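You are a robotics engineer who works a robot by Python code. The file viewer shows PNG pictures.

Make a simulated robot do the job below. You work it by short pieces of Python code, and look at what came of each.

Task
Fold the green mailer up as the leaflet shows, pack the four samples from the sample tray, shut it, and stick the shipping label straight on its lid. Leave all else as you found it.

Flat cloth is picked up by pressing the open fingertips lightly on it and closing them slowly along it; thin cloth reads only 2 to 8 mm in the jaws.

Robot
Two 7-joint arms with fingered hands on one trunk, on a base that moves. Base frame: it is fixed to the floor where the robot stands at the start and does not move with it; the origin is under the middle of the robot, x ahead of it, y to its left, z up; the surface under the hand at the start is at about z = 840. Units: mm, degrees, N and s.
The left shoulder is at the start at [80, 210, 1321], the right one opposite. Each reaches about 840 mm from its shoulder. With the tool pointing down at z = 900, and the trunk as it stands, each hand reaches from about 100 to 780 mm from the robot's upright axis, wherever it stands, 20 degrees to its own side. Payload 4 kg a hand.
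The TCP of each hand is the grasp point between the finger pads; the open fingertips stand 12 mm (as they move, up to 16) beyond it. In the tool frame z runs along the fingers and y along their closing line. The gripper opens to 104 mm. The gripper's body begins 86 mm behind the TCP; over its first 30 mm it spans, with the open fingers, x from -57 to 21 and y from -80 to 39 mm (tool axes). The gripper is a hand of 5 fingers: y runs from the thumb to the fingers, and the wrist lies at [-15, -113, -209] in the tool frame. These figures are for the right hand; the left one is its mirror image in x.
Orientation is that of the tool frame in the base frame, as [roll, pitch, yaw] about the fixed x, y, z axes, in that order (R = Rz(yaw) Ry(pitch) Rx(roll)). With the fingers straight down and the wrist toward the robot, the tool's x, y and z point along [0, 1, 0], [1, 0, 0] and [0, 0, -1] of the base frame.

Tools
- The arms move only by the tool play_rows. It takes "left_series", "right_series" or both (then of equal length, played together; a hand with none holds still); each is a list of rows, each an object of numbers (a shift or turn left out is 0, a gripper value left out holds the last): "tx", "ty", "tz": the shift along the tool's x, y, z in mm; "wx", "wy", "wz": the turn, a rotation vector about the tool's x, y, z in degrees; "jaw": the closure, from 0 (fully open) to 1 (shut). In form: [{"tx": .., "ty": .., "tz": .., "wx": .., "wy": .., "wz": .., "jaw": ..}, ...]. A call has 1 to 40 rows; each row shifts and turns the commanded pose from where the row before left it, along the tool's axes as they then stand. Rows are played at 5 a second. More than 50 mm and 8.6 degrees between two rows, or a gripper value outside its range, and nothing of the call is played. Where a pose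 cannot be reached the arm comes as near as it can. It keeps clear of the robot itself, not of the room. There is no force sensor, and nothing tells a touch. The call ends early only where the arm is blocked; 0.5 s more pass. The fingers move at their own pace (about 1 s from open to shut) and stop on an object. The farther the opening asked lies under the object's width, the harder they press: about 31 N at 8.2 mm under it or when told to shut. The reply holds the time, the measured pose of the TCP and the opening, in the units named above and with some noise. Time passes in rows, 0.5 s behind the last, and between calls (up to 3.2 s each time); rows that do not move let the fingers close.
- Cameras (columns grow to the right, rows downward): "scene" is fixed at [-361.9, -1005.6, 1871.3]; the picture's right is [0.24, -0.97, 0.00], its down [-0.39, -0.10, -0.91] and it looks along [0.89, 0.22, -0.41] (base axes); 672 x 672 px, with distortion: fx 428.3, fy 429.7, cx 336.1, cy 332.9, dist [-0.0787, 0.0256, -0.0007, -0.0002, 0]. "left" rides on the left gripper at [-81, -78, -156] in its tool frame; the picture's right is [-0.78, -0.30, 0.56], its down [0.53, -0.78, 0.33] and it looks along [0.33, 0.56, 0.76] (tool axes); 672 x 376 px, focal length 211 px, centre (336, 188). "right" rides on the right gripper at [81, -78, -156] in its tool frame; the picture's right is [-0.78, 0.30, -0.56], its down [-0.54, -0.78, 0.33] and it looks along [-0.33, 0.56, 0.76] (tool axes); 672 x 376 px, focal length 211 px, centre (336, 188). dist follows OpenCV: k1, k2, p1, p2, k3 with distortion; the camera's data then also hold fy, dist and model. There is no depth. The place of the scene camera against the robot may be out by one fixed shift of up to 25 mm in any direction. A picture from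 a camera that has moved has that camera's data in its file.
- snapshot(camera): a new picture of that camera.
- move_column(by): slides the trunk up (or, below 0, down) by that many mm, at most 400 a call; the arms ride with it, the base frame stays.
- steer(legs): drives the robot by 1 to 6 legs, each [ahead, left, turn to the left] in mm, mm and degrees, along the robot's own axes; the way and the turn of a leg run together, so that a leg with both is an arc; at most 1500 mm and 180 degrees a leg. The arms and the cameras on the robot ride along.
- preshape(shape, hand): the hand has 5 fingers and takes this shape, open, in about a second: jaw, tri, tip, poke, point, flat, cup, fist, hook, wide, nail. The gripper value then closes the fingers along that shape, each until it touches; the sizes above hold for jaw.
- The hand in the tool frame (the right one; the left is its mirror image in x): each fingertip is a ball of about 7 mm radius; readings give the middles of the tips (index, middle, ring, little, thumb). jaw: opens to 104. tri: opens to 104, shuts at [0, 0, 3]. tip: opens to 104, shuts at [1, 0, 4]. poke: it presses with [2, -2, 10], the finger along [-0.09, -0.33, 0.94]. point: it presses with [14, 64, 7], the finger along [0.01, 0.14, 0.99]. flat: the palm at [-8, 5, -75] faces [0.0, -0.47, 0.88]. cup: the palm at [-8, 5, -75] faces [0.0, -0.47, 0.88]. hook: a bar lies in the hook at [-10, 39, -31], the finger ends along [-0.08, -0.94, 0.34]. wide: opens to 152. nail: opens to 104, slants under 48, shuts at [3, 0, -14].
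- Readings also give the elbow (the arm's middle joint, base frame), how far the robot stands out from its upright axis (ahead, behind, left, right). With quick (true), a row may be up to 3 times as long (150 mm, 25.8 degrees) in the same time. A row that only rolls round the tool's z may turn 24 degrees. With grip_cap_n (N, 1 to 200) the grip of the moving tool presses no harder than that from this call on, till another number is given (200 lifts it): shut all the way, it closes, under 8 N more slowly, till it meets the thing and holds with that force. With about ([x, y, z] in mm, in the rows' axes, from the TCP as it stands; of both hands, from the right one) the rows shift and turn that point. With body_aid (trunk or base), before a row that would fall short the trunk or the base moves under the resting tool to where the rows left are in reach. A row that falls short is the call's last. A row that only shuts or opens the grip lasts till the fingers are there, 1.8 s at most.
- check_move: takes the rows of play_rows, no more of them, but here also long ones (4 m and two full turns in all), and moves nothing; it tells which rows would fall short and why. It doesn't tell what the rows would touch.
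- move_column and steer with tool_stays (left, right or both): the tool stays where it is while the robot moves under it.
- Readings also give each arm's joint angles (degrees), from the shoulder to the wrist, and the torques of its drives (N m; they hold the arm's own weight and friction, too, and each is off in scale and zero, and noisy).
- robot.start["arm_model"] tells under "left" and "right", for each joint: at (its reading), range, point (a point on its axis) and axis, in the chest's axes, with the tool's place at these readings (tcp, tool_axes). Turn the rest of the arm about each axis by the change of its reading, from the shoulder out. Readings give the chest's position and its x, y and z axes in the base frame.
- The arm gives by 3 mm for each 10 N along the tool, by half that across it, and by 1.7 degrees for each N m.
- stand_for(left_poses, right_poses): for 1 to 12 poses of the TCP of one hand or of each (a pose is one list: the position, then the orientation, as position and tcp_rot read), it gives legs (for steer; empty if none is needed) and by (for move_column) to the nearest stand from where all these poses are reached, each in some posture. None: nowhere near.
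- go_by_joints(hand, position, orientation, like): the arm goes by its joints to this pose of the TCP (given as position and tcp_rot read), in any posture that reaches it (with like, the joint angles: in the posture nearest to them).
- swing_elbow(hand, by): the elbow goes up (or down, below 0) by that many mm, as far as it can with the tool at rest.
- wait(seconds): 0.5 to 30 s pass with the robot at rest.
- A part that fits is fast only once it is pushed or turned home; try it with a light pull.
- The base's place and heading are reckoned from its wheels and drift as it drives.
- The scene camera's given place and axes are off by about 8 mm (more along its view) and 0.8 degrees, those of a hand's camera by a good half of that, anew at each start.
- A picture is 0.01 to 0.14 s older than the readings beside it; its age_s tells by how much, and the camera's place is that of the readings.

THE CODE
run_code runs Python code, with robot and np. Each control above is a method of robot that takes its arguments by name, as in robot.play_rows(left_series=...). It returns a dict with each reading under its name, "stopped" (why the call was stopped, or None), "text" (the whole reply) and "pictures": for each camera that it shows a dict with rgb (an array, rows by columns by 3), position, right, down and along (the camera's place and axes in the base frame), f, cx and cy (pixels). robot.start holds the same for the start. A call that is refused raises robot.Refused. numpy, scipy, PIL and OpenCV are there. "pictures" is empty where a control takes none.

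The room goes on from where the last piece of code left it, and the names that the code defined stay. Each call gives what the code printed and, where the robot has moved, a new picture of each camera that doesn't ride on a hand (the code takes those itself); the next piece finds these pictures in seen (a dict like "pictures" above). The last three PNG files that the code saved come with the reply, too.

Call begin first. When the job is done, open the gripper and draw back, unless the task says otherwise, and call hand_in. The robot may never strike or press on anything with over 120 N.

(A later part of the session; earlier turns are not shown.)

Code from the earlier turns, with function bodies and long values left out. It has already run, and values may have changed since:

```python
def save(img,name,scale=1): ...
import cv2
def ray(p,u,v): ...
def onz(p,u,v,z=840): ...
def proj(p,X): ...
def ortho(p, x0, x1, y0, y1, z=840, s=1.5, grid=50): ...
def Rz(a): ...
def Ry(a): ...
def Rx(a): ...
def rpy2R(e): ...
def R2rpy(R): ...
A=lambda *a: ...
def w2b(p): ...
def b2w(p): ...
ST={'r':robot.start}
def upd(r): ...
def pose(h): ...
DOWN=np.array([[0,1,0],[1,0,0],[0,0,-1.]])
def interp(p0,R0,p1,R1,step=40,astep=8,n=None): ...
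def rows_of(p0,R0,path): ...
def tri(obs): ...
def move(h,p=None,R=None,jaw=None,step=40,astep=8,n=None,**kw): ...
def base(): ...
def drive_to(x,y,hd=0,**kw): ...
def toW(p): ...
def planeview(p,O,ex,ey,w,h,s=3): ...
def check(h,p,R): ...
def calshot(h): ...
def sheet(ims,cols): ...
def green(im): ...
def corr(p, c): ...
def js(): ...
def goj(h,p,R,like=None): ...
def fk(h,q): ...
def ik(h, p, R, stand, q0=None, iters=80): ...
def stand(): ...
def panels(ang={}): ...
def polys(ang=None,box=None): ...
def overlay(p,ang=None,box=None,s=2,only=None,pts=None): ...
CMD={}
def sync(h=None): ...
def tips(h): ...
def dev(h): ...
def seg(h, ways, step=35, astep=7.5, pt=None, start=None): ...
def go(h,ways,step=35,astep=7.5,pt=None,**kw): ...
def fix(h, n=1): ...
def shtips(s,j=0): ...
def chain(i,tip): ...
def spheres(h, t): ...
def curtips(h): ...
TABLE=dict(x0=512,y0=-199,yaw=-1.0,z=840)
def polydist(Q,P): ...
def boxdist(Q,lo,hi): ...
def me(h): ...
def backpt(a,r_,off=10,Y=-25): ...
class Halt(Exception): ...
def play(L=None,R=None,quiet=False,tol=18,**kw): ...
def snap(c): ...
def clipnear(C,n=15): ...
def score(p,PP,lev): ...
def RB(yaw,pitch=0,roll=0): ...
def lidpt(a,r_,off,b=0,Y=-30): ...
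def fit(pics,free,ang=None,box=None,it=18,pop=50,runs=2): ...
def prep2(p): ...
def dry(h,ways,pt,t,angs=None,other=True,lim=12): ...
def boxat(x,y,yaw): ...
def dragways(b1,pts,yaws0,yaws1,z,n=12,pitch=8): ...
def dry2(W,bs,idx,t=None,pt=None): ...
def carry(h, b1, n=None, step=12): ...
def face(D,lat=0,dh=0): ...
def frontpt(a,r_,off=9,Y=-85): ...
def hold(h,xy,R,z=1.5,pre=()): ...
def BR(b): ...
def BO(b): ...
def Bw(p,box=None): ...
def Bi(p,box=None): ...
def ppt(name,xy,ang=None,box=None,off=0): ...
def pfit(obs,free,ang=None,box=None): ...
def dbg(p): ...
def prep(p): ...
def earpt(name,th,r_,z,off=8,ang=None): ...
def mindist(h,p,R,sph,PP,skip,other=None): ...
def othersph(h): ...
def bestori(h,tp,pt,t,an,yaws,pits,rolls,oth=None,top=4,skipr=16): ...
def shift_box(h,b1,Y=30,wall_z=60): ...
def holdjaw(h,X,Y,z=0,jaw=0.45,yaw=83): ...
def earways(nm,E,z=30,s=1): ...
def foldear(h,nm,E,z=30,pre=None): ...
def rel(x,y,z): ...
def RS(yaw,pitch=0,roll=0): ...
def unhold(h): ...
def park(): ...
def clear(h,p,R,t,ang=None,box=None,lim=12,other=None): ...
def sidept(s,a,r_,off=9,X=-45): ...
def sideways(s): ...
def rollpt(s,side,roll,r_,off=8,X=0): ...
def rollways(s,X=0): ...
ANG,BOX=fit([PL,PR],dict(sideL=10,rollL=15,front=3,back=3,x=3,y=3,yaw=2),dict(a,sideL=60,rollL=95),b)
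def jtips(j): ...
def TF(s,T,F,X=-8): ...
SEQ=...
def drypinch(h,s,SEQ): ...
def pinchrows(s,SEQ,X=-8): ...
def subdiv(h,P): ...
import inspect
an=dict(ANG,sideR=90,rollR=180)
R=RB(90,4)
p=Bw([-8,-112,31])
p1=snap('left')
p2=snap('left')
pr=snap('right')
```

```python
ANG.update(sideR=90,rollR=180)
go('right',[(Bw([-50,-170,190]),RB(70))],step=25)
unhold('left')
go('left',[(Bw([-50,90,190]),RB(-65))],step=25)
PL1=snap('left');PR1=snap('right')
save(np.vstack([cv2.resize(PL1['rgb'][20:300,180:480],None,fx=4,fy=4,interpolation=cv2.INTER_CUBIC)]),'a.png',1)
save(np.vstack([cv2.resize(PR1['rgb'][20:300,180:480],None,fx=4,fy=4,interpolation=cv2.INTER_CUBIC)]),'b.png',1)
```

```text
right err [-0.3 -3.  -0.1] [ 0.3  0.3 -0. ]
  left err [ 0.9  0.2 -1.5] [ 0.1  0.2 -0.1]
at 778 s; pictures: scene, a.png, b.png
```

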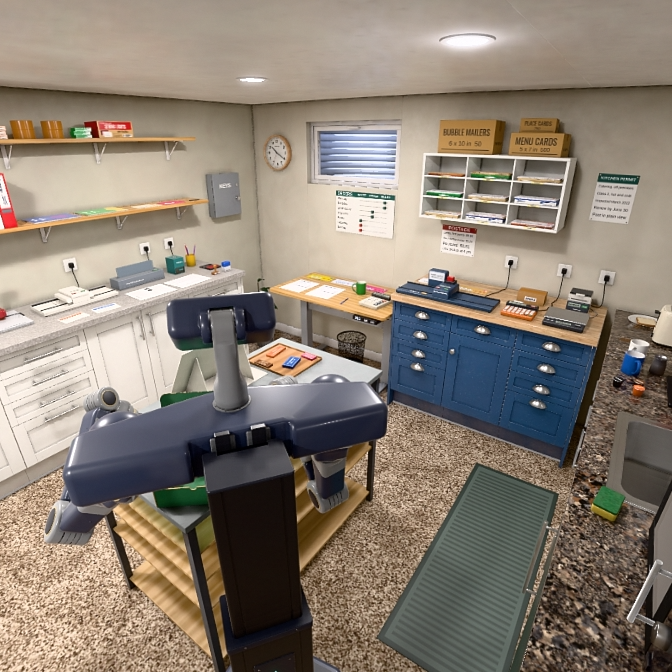

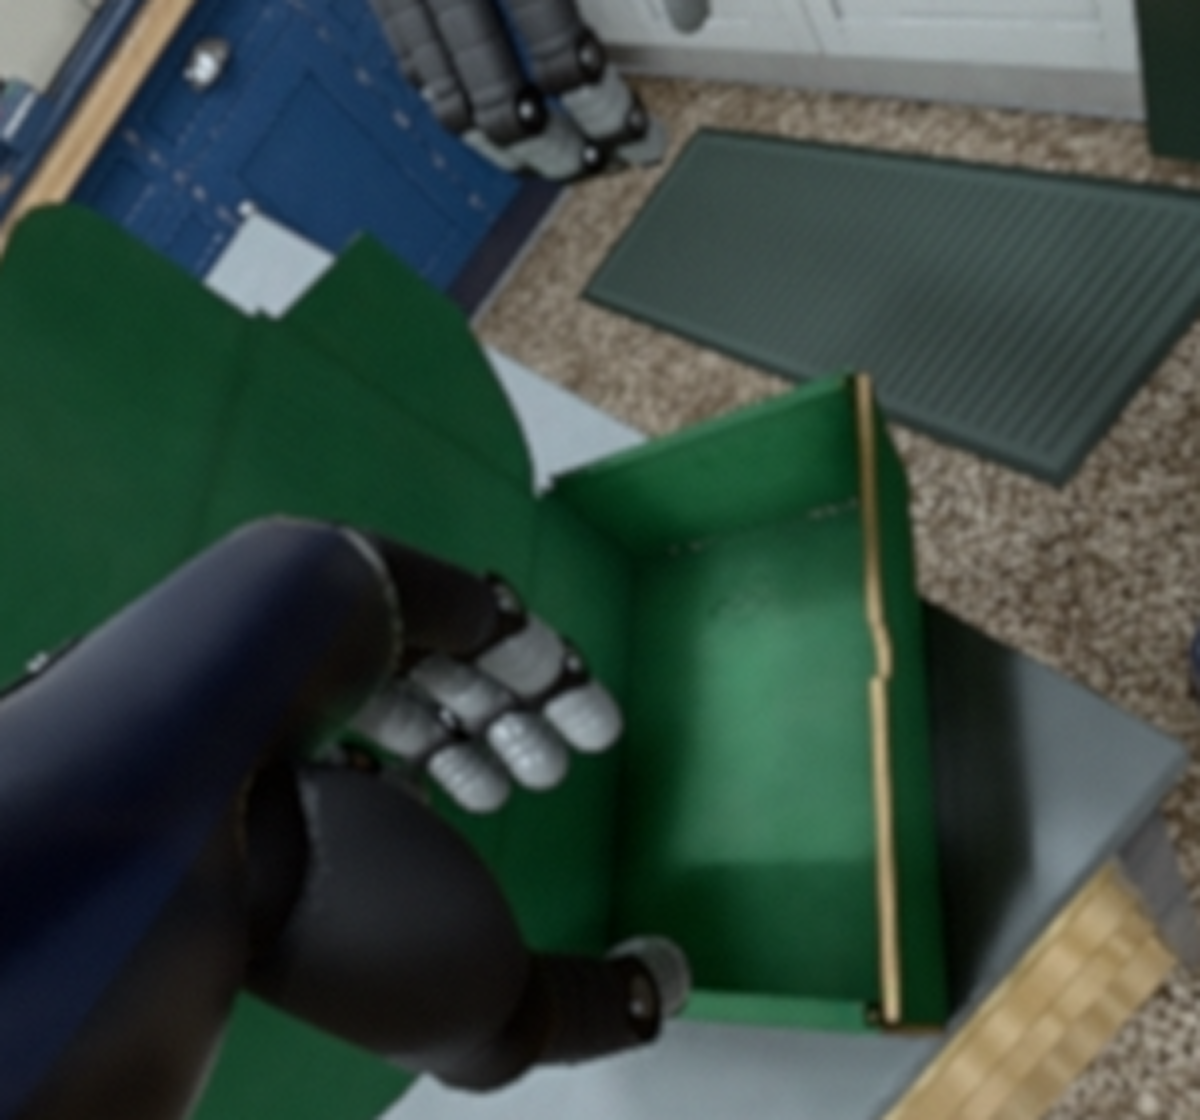

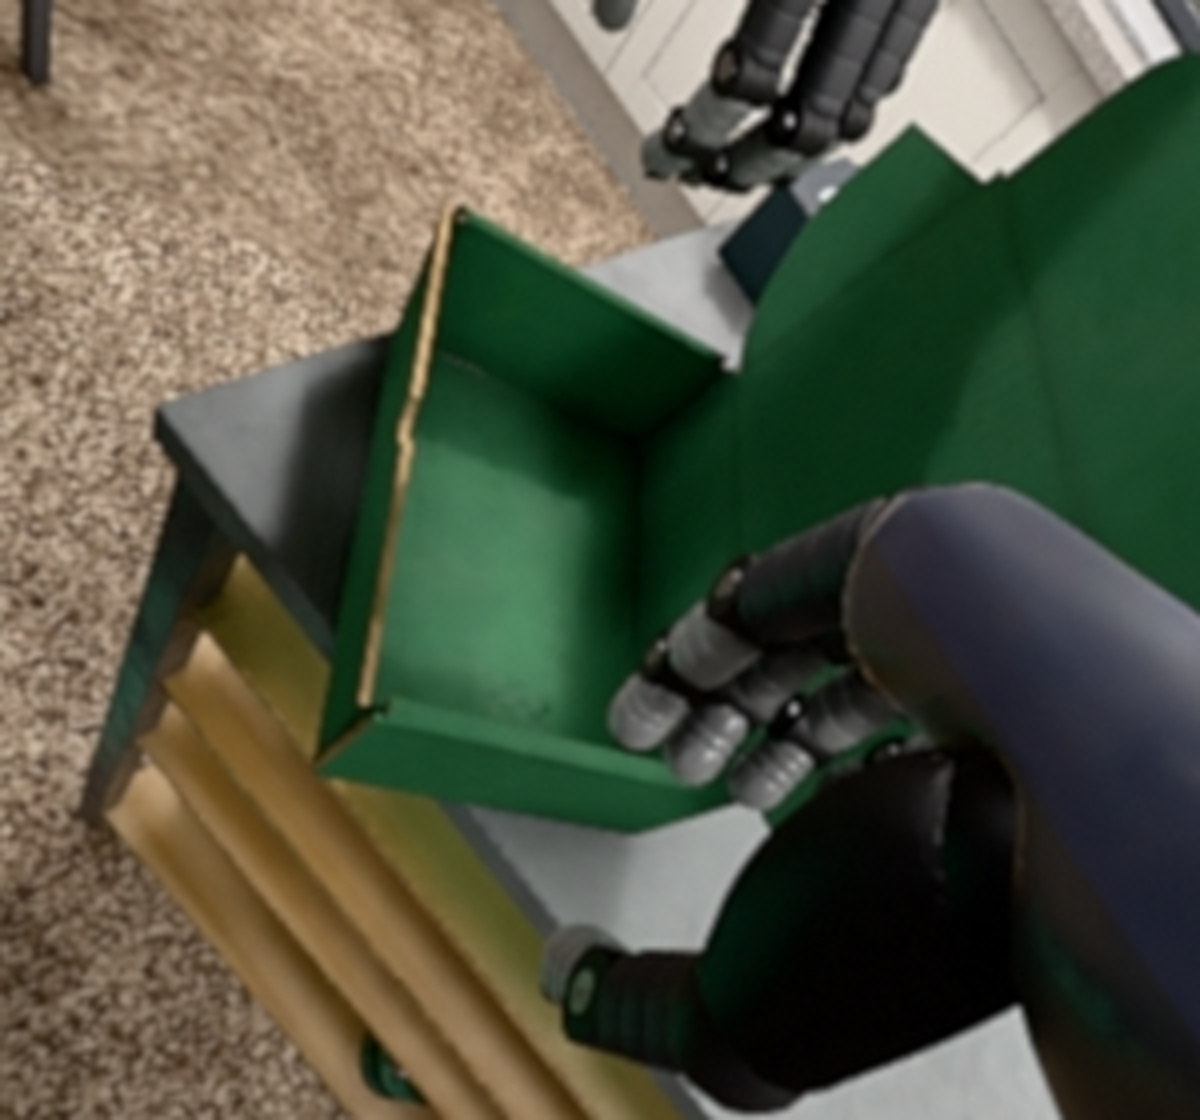

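```python
c4=lambda x,y:(x/4+180-.375,y/4+20-.375)
for n,l,r in [('frontR',(864,375),(364,702)),('frontL',(893,1019),(453,210)),('Rin',(850,390),(392,700)),('Rout',(848,374),(378,722)),('Lin',(866,1003),(465,220)),('Lout',(866,1029),(465,208)),('notch',(884,660),(405,425)),('botFL',(945,1033),(395,330)),('botFR',(908,465),(317,772))]:
    X,e=tri([(PL1,*c4(*l)),(PR1,*c4(*r))]); print(n,Bi(X),e)
for n,p_,q,z in [('hingeR',PL1,(538,497),79),('RbackIn',PL1,(556,492),79),('RbackOut',PL1,(552,478),79),('hingeL',PR1,(742,372),79),('LbackIn',PR1,(718,365),79),('floorBR',PL1,(640,560),2),('floorBL',PR1,(640,432),2),('slotR1',PL1,(830,511),2),('slotR2',PL1,(690,547),2),('slotL1',PR1,(462,364),2),('botBR',PR1,(636,833),0),('botFR',PR1,(317,772),0)]:
    print(n,Bi(onz(p_,*c4(*q),z+841.2)))
```

```text
frontR [ -80.9 -112.4   78.5] [0.1, 0.1]
frontL [-76.8 123.1  75.7] [1.0, 1.0]
Rin [ -73.  -109.2   77. ] [1.5, 1.5]
Rout [ -74.4 -117.4   76.6] [0.4, 0.4]
Lin [-70.5 119.1  77.6] [0.1, 0.1]
Lout [-70.7 126.3  77.7] [0.4, 0.4]
notch [-79.8   6.2  70.1] [0.1, 0.1]
botFL [-71.7 126.1  -8.4] [0.7, 0.7]
botFR [ -76.1 -117.4    5.7] [0.9, 0.9]
hingeR [  83.9 -108.2   79. ]
RbackIn [  72.4 -107.4   79. ]
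RbackOut [  76.  -116.7   79. ]
hingeL [ 89.  118.4  79. ]
LbackIn [ 72.3 114.   79. ]
floorBR [  73.1 -108.5    2. ]
floorBL [ 75.9 124.2   2. ]
slotR1 [ -37.5 -106.6    2. ]
slotR2 [  41. -108.    2.]
slotL1 [-38.  113.9   2. ]
botBR [  80.  -117.3    0. ]
botFR [ -73.8 -115.7    0. ]
at 778 s; pictures: none, as the robot has not moved
```

```python
HL=121
src=inspect.getsource(panels).replace('rect(76.5,117)','rect(76.5,118.5)').replace('rect(79,117)','rect(79,118.5)').replace('rect(148.5,110)','rect(148.5,112)').replace('s*117','s*118.5').replace('s*110','s*111.5').replace('rect(5.5,','rect(7,').replace('(5.5,0)','(7,0)').replace('105.5','107').replace('94)','95)').replace("(79.5,0)","(77.5,0)").replace("rect(79.5,","rect(77.5,").replace("(78,","(76,")
PSRC=src; exec(src)
c=Bw([0,4.4,0]); BOX.update(x=c[0],y=c[1]); 
for k in('earFL','earFR','earBL','earBR'): ANG[k]=90
ANG.update(front=88,back=84)
a,b=fit([PL1,PR1],dict(x=2,y=2,yaw=1,back=2,lid=2,front=2,tuck=3,dustL=3,dustR=3)); ANG.update(a);BOX.update(b)
ONLY=['base','front','back','lid','tuck','dustL','dustR','sideL','sideR','rollL','rollR']
save(np.vstack([overlay(PL1,only=ONLY),overlay(PR1,only=ONLY)]),'a.png',1)
```

```text
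fit {'x': 649.0, 'y': -104.8, 'yaw': 42.3, 'back': 82.2, 'lid': 3.4, 'front': 85.4, 'tuck': 3.5, 'dustL': 0.0, 'dustR': 4.5} [7003, 6990] spread [0.  0.1 0.  0.4 2.9 0.2 9.2 2.1 1.2]
at 778 s; pictures: a.png
```

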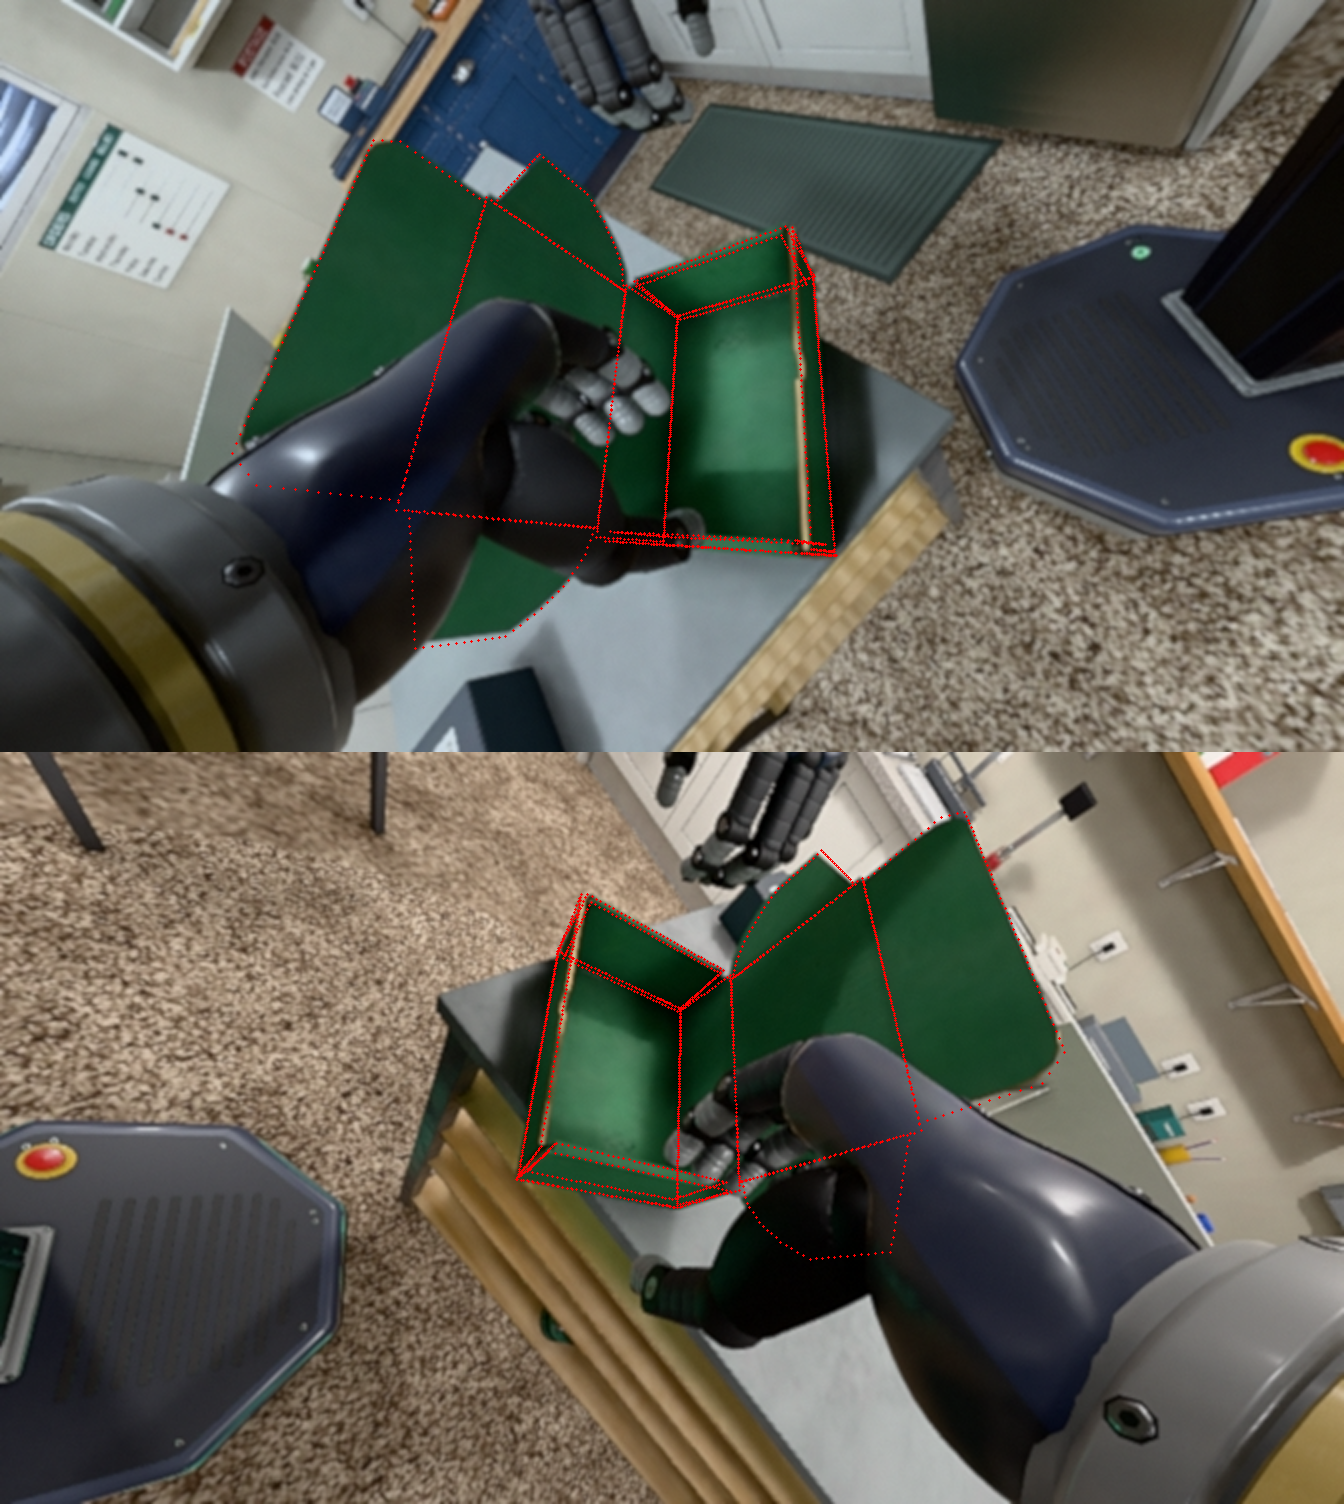

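```python
B1=boxat(618,-35,0)
def gpose(s,box,z=52,X=-8): return Bw([X,s*117.5,z],box), Rz(box['yaw']-s*90)@DOWN
for st in [A(185,-220,22,1288),A(185,-180,20,1288),A(185,-220,22,1330)]:
  print(st)
  for bx in (BOX,B1):
    for h,s in(('left',1),('right',-1)):
        p,R=gpose(s,bx); q,e,m,el=ik(h,p,R,st,ST['r'][h+'_joint angles']); print('  ',h,round(e),round(m),el.round(),clear(h,p,R,jtips(.9),ANG,bx,lim=10))
```

```text
[ 185. -220.   22. 1288.]
   left 0 38 [ 215.  107. 1008.] {'sideL': ('thumb2', 1), 'stripL': ('index1', 7), 'rollL': ('index2', 1), 'earBL': ('ring2', 6), 'earFL': ('thumb2', 4)}
   right 0 23 [ 569. -451. 1111.] {'sideR': ('thumb2', 1), 'stripR': ('index1', 7), 'rollR': ('index2', 1), 'earBR': ('ring2', 6), 'earFR': ('thumb2', 4)}
   left 0 26 [ 324.  194. 1107.] {'sideL': ('thumb2', 1), 'stripL': ('index1', 7), 'rollL': ('index2', 1), 'earBL': ('ring2', 6), 'earFL': ('thumb2', 4)}
   right 0 28 [ 387. -415.  993.] {'sideR': ('thumb2', 1), 'stripR': ('index1', 7), 'rollR': ('index2', 1), 'earBR': ('ring2', 6), 'earFR': ('thumb2', 4)}
[ 185. -180.   20. 1288.]
   left 0 38 [220. 117. 999.] {'sideL': ('thumb2', 1), 'stripL': ('index1', 7), 'rollL': ('index2', 1), 'earBL': ('ring2', 6), 'earFL': ('thumb2', 4)}
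   right 0 22 [ 559. -436. 1114.] {'sideR': ('thumb2', 1), 'stripR': ('index1', 7), 'rollR': ('index2', 1), 'earBR': ('ring2', 6), 'earFR': ('thumb2', 4)}
   left 0 29 [ 326.  229. 1098.] {'sideL': ('thumb2', 1), 'stripL': ('index1', 7), 'rollL': ('index2', 1), 'earBL': ('ring2', 6), 'earFL': ('thumb2', 4)}
   right 0 24 [ 370. -380.  992.] {'sideR': ('thumb2', 1), 'stripR': ('index1', 7), 'rollR': ('index2', 1), 'earBR': ('ring2', 6), 'earFR': ('thumb2', 4)}
[ 185. -220.   22. 1330.]
   left 0 41 [ 205.   69. 1038.] {'sideL': ('thumb2', 1), 'stripL': ('index1', 7), 'rollL': ('index2', 1), 'earBL': ('ring2', 6), 'earFL': ('thumb2', 4)}
   right 0 26 [ 560. -435. 1137.] {'sideR': ('thumb2', 1), 'stripR': ('index1', 7), 'rollR': ('index2', 1), 'earBR': ('ring2', 6), 'earFR': ('thumb2', 4)}
   left 0 28 [ 327.  175. 1133.] {'sideL': ('thumb2', 1), 'stripL': ('index1', 7), 'rollL': ('index2', 1), 'earBL': ('ring2', 6), 'earFL': ('thumb2', 4)}
   right 0 33 [ 366. -402. 1032.] {'sideR': ('thumb2', 1), 'stripR': ('index1', 7), 'rollR': ('index2', 1), 'earBR': ('ring2', 6), 'earFR': ('thumb2', 4)}
at 778 s; pictures: none, as the robot has not moved
```

```python
upd(robot.move_column(by=60)); sync(); park(); face(590,0,0); drive_to(182,-220,22); sync(); upd(robot.move_column(by=-40)); sync()
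play(L=seg('left',[(Bw([-50,110,190]),RB(-70,0),0.6)]),R=seg('right',[(Bw([-50,-140,190]),RB(65,0),0.6)]))
pl=snap('left');pr=snap('right')
a,b=fit([pl,pr],dict(x=10,y=10,yaw=3,back=1,lid=2)); ANG.update(a);BOX.update(b)
save(np.vstack([overlay(pl,only=ONLY),overlay(pr,only=ONLY)]),'a.png',1)
```

```text
base [ 214.3 -475.5   42.3]
base [ 231.8 -218.8   21.4]
  left err [ 0.  -2.1 -0.7] [0.2 0.1 0.3]
  right err [-1.6  0.7 -0.6] [-0.1  0.3 -0.3]
fit {'x': 646.8, 'y': -99.4, 'yaw': 41.5, 'back': 81.6, 'lid': 3.7} [7168, 7152] spread [0.  0.  0.1 0.9 1.5]
at 791 s; pictures: scene, a.png
```

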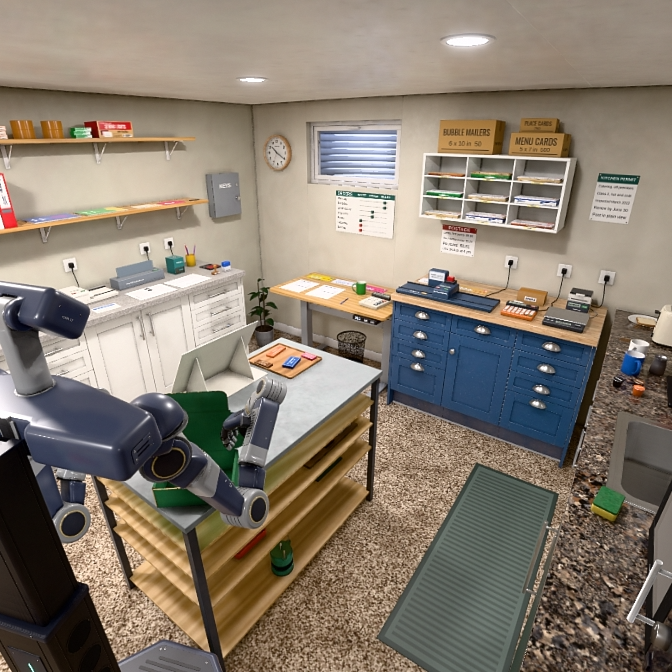

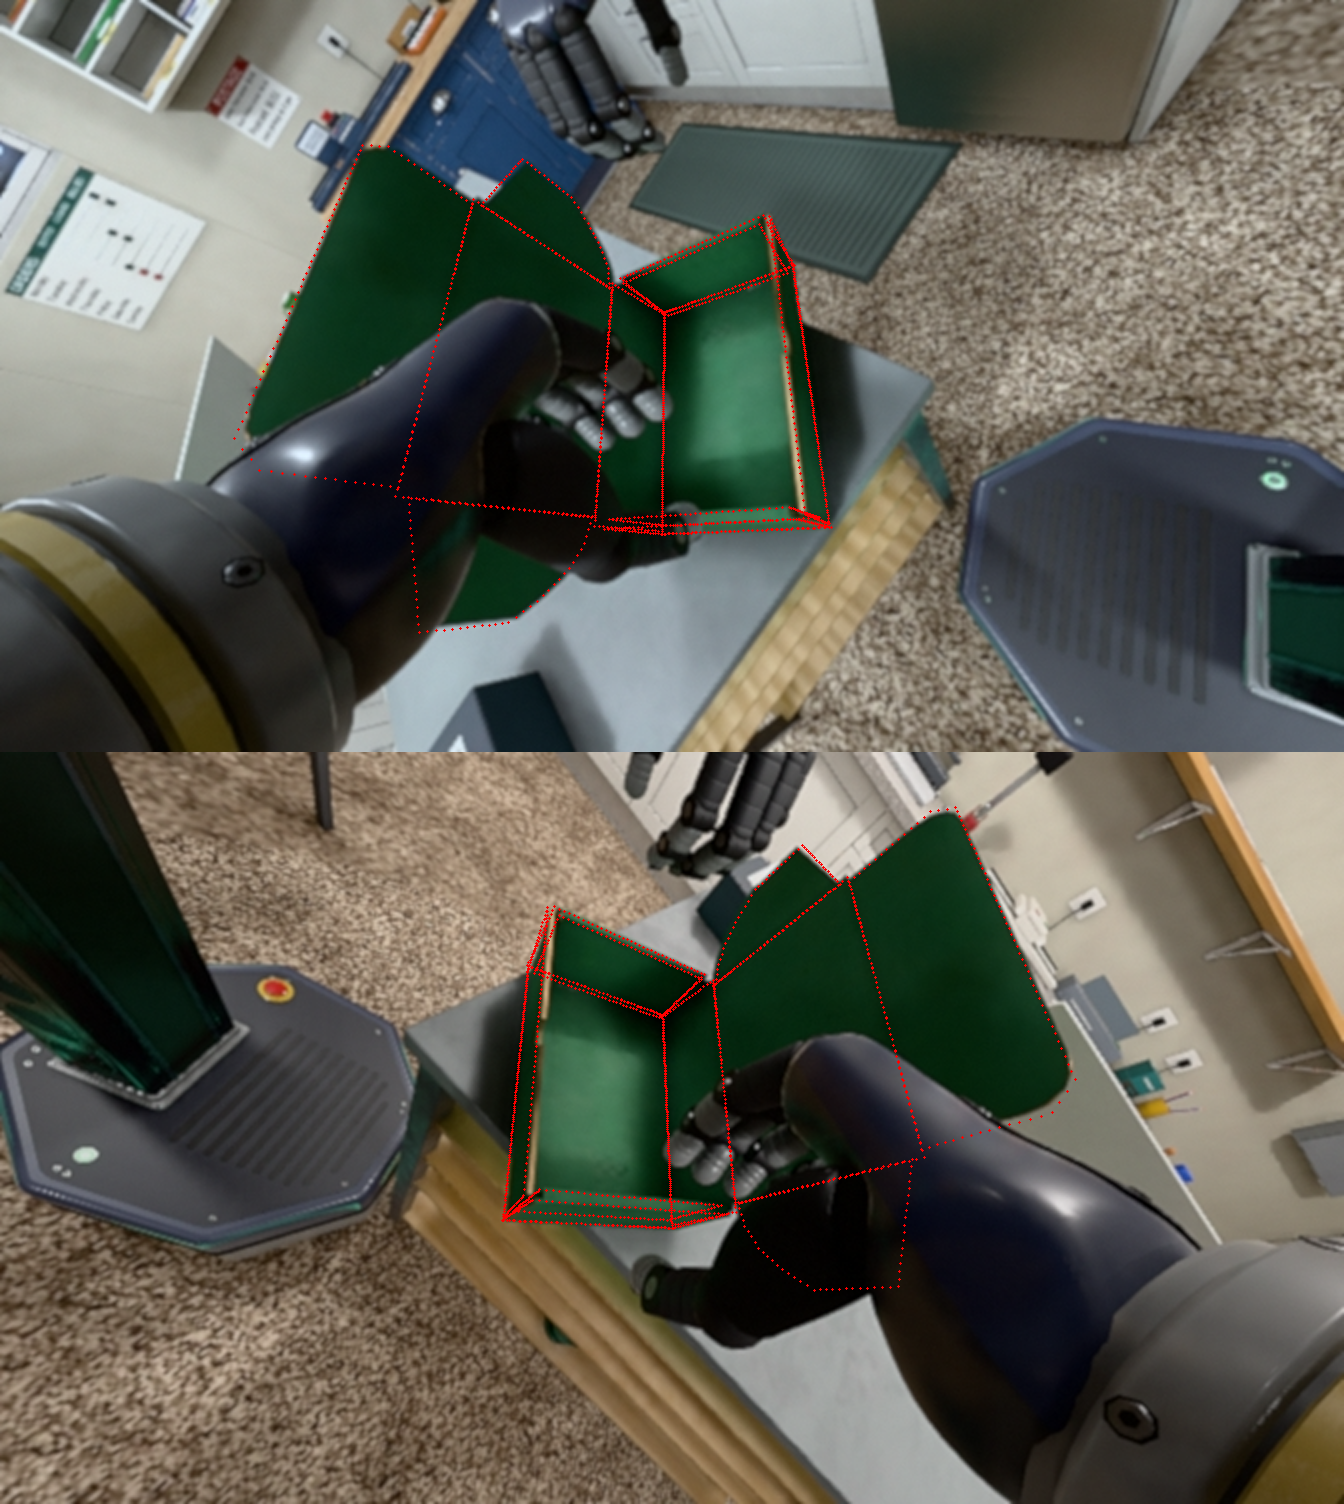

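```python
def drive_to(x,y,hd=0,**kw):
    b=base(); d=Rz(-b[2])@A(x-b[0],y-b[1],0); th=(hd-b[2]+180)%360-180; t=np.radians(th)
    M=np.eye(2) if abs(t)<1e-3 else np.array([[np.sin(t)/t,-(1-np.cos(t))/t],[(1-np.cos(t))/t,np.sin(t)/t]])
    u=np.linalg.solve(M,d[:2])
    r=upd(robot.steer(legs=[[float(u[0]),float(u[1]),float(th)]],**kw)); sync(); print('base',base(),r['stopped']); return r
drive_to(185,-220,21.4)
play(L=seg('left',[(gpose(1,BOX,130)[0],gpose(1,BOX)[1],0.6)]),R=seg('right',[(gpose(-1,BOX,130)[0],gpose(-1,BOX)[1],0.6)]))
pl=snap('left');pr=snap('right')
a,b=fit([pl,pr],dict(x=4,y=4,yaw=1.5,back=1,lid=2)); ANG.update(a);BOX.update(b)
save(np.vstack([overlay(pl,only=ONLY),overlay(pr,only=ONLY)]),'a.png',1)
```

```text
base [ 186.7 -218.1   21.3] None
Traceback (most recent call last):
  File "code111", line 7, in <module>
    play(L=seg('left',[(gpose(1,BOX,130)[0],gpose(1,BOX)[1],0.6)]),R=seg('right',[(gpose(-1,BOX,130)[0],gpose(-1,BOX)[1],0.6)]))
    ~~~~^^^^^^^^^^^^^^^^^^^^^^^^^^^^^^^^^^^^^^^^^^^^^^^^^^^^^^^^^^^^^^^^^^^^^^^^^^^^^^^^^^^^^^^^^^^^^^^^^^^^^^^^^^^^^^^^^^^^^^^^
  File "code23", line 12, in play
    if 'every row is in reach' not in c['text'] or 'short' in c['text']: raise Halt(c['text'][:700])
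                                                                         ^^^^^^^^^^^^^^^^^^^^^^^^^^^
Halt: left hand would fall short: row 3 (row 3: joint 1 at its end (1 is at the shoulder); short by 35.0 mm and 7.0 degrees; another posture of the arm reaches the last pose; with body_aid the robot looks for a place from which the rows are in reach)
left fingertips at the last pose, as now bent (base frame): [[525.0, -245.0, 968.0], [541.0, -239.0, 968.0], [558.0, -234.0, 972.0], [572.0, -230.0, 984.0], [511.0, -190.0, 969.0]]
right fingertips at the last pose, as now bent (base frame): [[588.0, -415.0, 966.0], [603.0, -410.0, 966.0], [619.0, -403.0, 970.0], [632.0, -396.0, 982.0], [613.0, -466.0, 967.0]]
at 792 s; pictures: scene
```

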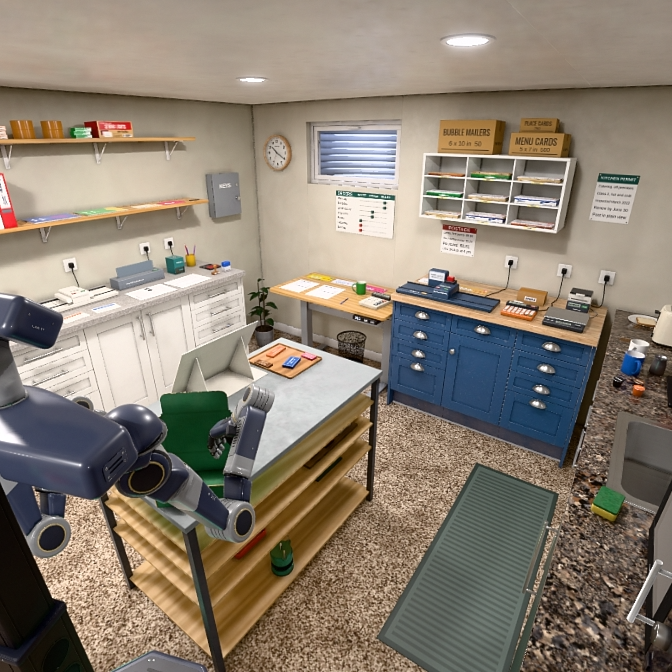

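```python
print(ST['r']['left_joint angles'],ST['r']['left_elbow'],ST['r']['right_joint angles'])
print([ (j['range']) for j in robot.start['arm_model']['left']['joints']] if 'joints' in robot.start['arm_model']['left'] else robot.start['arm_model']['left'])
print(ik('left',*CMD['left'],stand(),ST['r']['left_joint angles']))
```

```text
[95.0, -20.6, -108.9, 129.5, 2.8, -106.3, -37.4] [161.5, -161.1, 1024.9] [37.2, 35.6, -29.8, 95.5, 62.3, -115.2, -63.6]
{'at': [10.94, 22.34, -0.28, 124.59, 6.93, -110.2, -6.1], 'range': [[-107.0, 107.0], [-66.0, 124.0], [-147.0, 147.0], [2.0, 147.0], [-164.0, 164.0], [-115.0, 115.0], [-172.0, 172.0]], 'point': [[76.9, 209.8, 70.3], [77.0, 209.8, 0.3], [110.8, 216.3, -82.9], [171.5, 228.1, -284.6], [206.3, 234.5, -193.1], [315.3, 254.8, -21.9], [357.7, 254.8, -77.7]], 'axis': [[-0.0022, -0.0001, 1.0], [0.1898, -0.9818, 0.0003], [-0.3753, -0.0723, 0.9241], [0.1854, -0.9827, -0.0015], [-0.5346, -0.0996, -0.8392], [0.0846, -0.9944, 0.0641], [-0.6045, -0.0001, 0.7966]], 'slides': [False, False, False, False, False, False, False], 'tcp': [429.5, 239.9, -230.8], 'tool_axes': [[0.0, 1.0, 0.0002], [1.0, 0.0, 0.0034], [0.0034, 0.0002, -1.0]]}
(array([  88.5,  -37.6,  -95.1,  128.9,  -10.5, -105.1,  -55.1]), np.float64(2.0209913960411387e-13), np.float64(9.91193098763614), array([ 225.7, -172.2, 1066.4]))
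at 792 s; pictures: none, as the robot has not moved
```

```python
drive_to(20,-280,21.3)
goj('left',rel(400,270,1050),RS(-30,-5),like=[10,22,0,110,7,-100,0]); sync()
print(ST['r']['left_joint angles'],ST['r']['left_elbow'])
drive_to(185,-220,21.3)
play(L=seg('left',[(Bw([-30,125,170]),RB(-80),0.6),(gpose(1,BOX,130)[0],gpose(1,BOX)[1],0.6)]),R=seg('right',[(gpose(-1,BOX,130)[0],gpose(-1,BOX)[1],0.6)]))
print(ST['r']['left_joint angles'],ST['r']['left_elbow'])
pl=snap('left');pr=snap('right')
a,b=fit([pl,pr],dict(x=6,y=6,yaw=1.5,back=1,lid=2)); ANG.update(a);BOX.update(b)
save(np.vstack([overlay(pl,only=ONLY),overlay(pr,only=ONLY)]),'a.png',1)
```

```text
base [  16.6 -279.1   21.2] None
[47.6, 16.9, -15.5, 121.7, 43.0, -108.1, -36.7] [40.5, -5.3, 1011.3]
base [ 188.9 -216.8   21.1] None
  left err [-0.2  0.6 -0.7] [ 0.3 -0.2  0.1]
  right err [ 1.7 -0.4 -0.5] [ 0.1 -0.3 -0.1]
[21.2, 19.6, -35.6, 103.4, 40.2, -92.6, -42.6] [249.1, -21.1, 1019.4]
fit {'x': 649.2, 'y': -96.5, 'yaw': 41.6, 'back': 84.1, 'lid': 1.7} [10611, 10594] spread [0.  0.  0.  1.5 2. ]
at 803 s; pictures: scene, a.png
```

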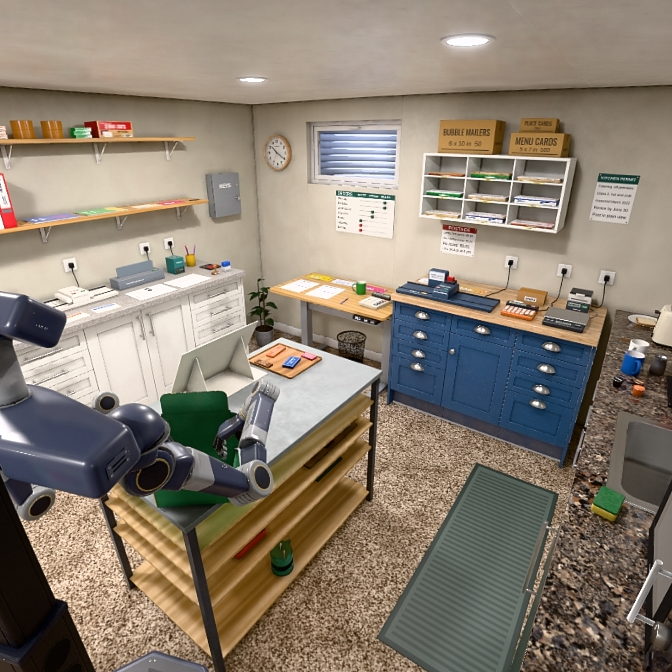

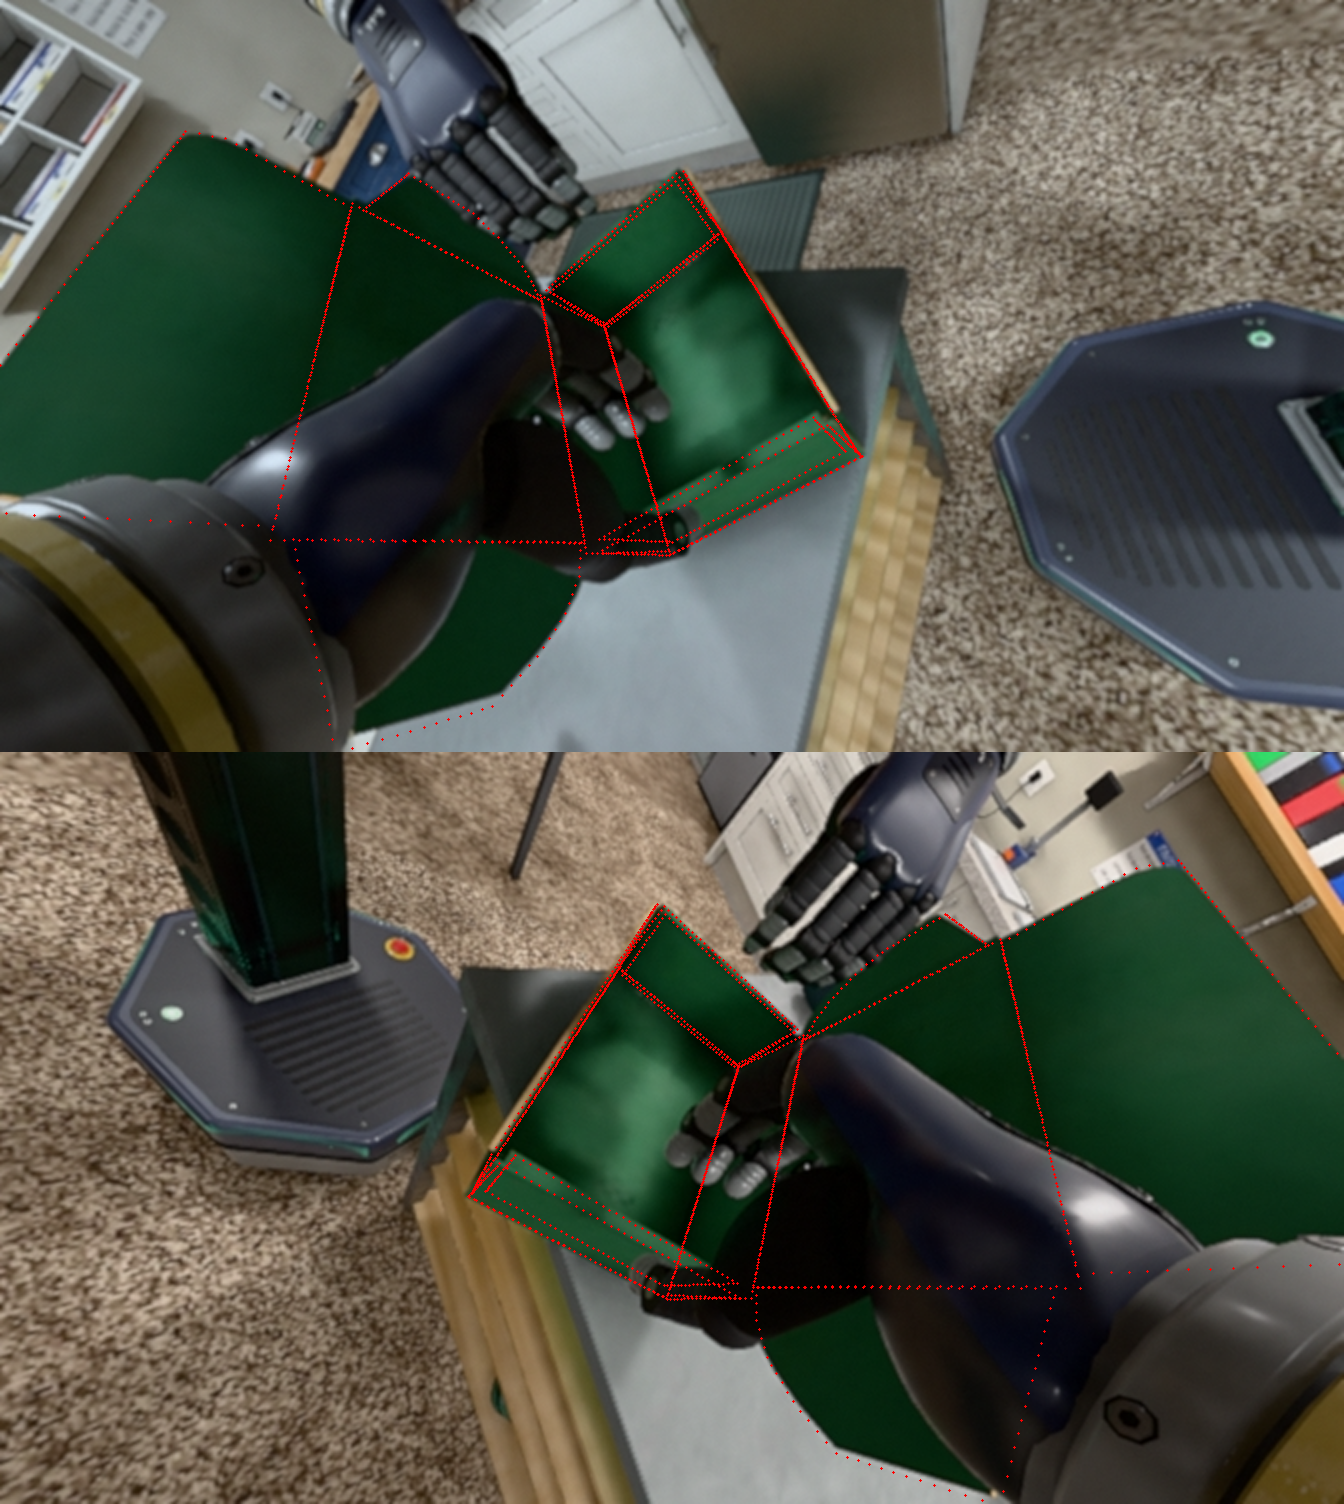

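```python
c1=onz(pl,905/2-.5,270/2-.5,840);c2=onz(pr,463/2-.5,(968-752)/2-.5,840);print(c1,c2, onz(pl,812/2,720/2,840))
def grab2(z=45,cap=15):
    play(L=seg('left',[(*gpose(1,BOX,z),0.6)],step=15),R=seg('right',[(*gpose(-1,BOX,z),0.6)],step=15)); fix('left');fix('right')
    play(L=[(*CMD['left'],1.0)]*6,R=[(*CMD['right'],1.0)]*6,grip_cap_n=cap)
    print(ST['r']['left_grip_width'],ST['r']['right_grip_width'])
def up2(dz,step=5): play(L=seg('left',[(CMD['left'][0]+A(0,0,dz),None)],step=step),R=seg('right',[(CMD['right'][0]+A(0,0,dz),None)],step=step))
grab2(); up2(8)
B1=boxat(620,-32,-1)
play(L=carry('left',B1),R=carry('right',B1)); BOX.update(B1)
up2(-8)
play(L=[(*CMD['left'],0.6)]*4,R=[(*CMD['right'],0.6)]*4)
up2(90,15)
pl=snap('left');pr=snap('right')
a,b=fit([pl,pr],dict(x=4,y=4,yaw=1.5,back=2,lid=2,front=2)); ANG.update(a);BOX.update(b)
save(np.vstack([overlay(pl,only=ONLY),overlay(pr,only=ONLY)]),'a.png',1)
```

```text
[ 509.1 -189.6  840. ] [ 513.2 -193.   840. ] [507.8  90.9 840. ]
  left err [-0.3  1.6  0. ] [ 0.2 -0.1 -0. ]
  right err [-0.5 -1.7 -0.3] [ 0.1 -0.  -0.1]
  left fixed (array([ 0.2, -0.3,  0.1]), array([-0.3,  0.1,  0.1]))
  right fixed (array([0.9, 1.6, 0.6]), array([0.1, 0.1, 0.3]))
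  left err [ 0.4 -1.2 -1. ] [-0.2  0.2 -0.4]
  right err [-0.6  1.  -0.2] [ 0.1 -0.   0.5]
1.0 4.7
  left err [ 1.4 -1.1 -1.4] [-0.2  0.2 -0.2]
  right err [0.5 1.8 0. ] [ 0.1 -0.   0.5]
  left err [-0.6 -0.5 -0.7] [-0.1 -0.1 -0.3]
  right err [ 0.9  1.3 -1.5] [-0.  -0.3  0.4]
  left err [ 0.2 -0.2 -0.4] [-0.2 -0.1 -0.3]
  right err [ 1.2  2.1 -0.1] [-0.  -0.2  0.4]
  left err [ 0.4  0.4 -0.9] [-0.3 -0.2  0.3]
  right err [1.5 1.4 0.1] [-0.  -0.2  0.4]
  left err [ 1.8  0.1 -1.9] [-0.3 -0.2  0.3]
  right err [ 0.6  1.1 -1.3] [-0.  -0.3  0.4]
fit {'x': 617.7, 'y': -32.2, 'yaw': -1.0, 'back': 85.9, 'lid': -1.6, 'front': 87.7} [10336, 10334] spread [0.2 0.2 0.2 1.6 2.3 0.3]
at 820 s; pictures: scene, a.png
```

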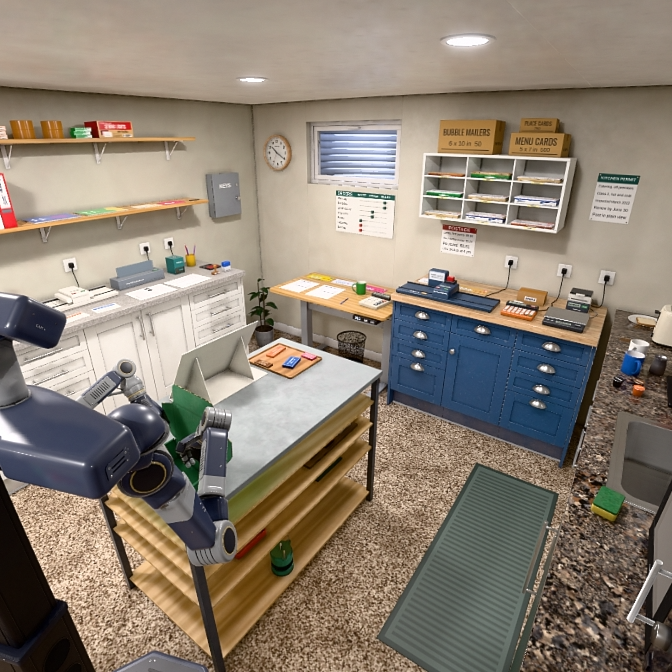

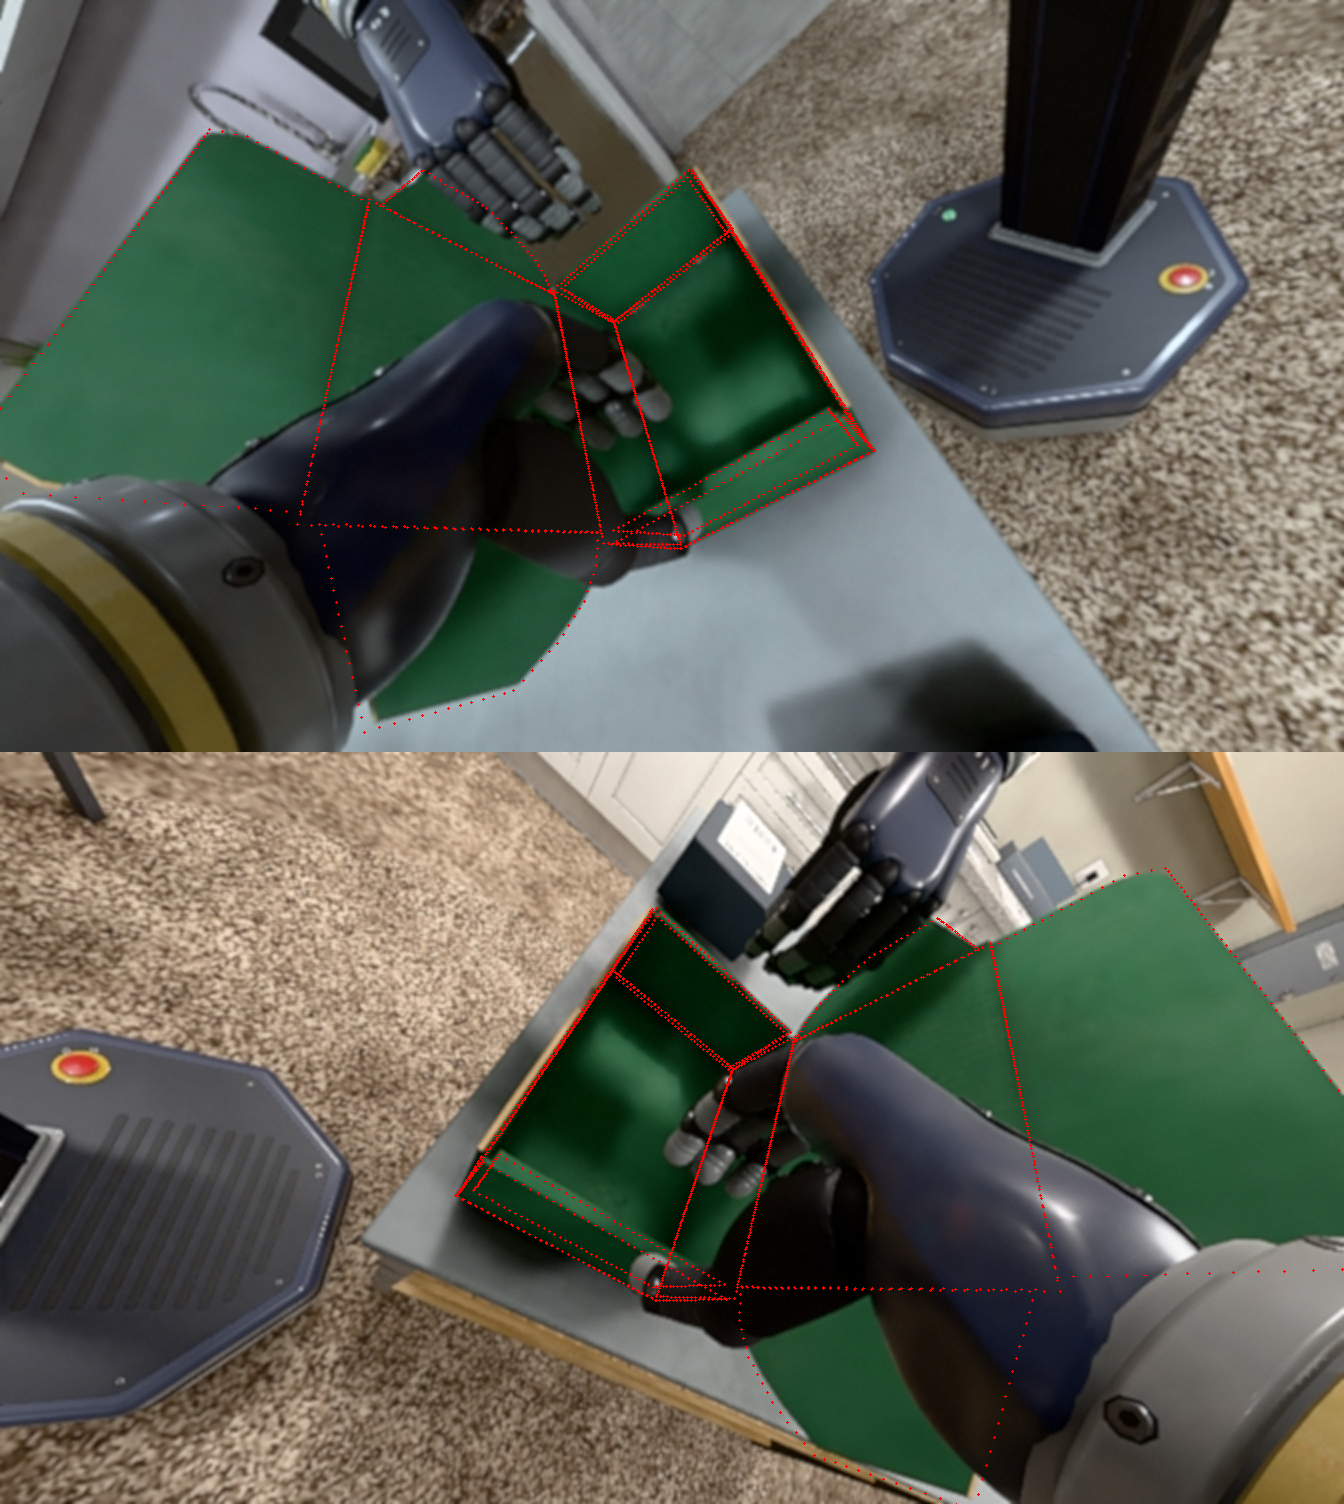

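```python
TABLE.update(x0=510,y0=-191)
upd(robot.move_column(by=60)); sync()
drive_to(100,-100,0)
def park2(z=1100):
    play(L=seg('left',[(rel(350,270,z),RS(-15,-5))]),R=seg('right',[(rel(350,-270,z),RS(15,-5))]),quiet=True)
park2()
print(stand(),[ (k,v) for k,v in ST['r'].items() if 'out' in k or 'stand' in k], ST['r']['left_joint angles'],ST['r']['right_joint angles'])
drive_to(110,850,0); drive_to(400,880,-90); drive_to(1480,850,-90)
pl=snap('left');pr=snap('right')
save(np.vstack([pl['rgb'],pr['rgb']]),'a.png',2)
```

```text
base [ 95.8 -97.9   0.3] None
[  95.8  -97.9    0.3 1366. ] [("left joints allow a turn about the tool's z of", [220.0, -70.0]), ("right joints allow a turn about the tool's z of", [70.0, -220.0]), ('stands out', [413.0, 270.0, 372.0, 368.0])] [52.3, 2.4, -15.0, 134.8, 33.6, -105.0, -33.2] [66.5, 1.4, -30.5, 134.9, 33.2, -103.7, -33.3]
base [106.9 861.9   0.5] None
base [410.2 881.8 -89.2] None
base [1508.5  834.1  -91.3] None
at 842 s; pictures: scene, a.png
```

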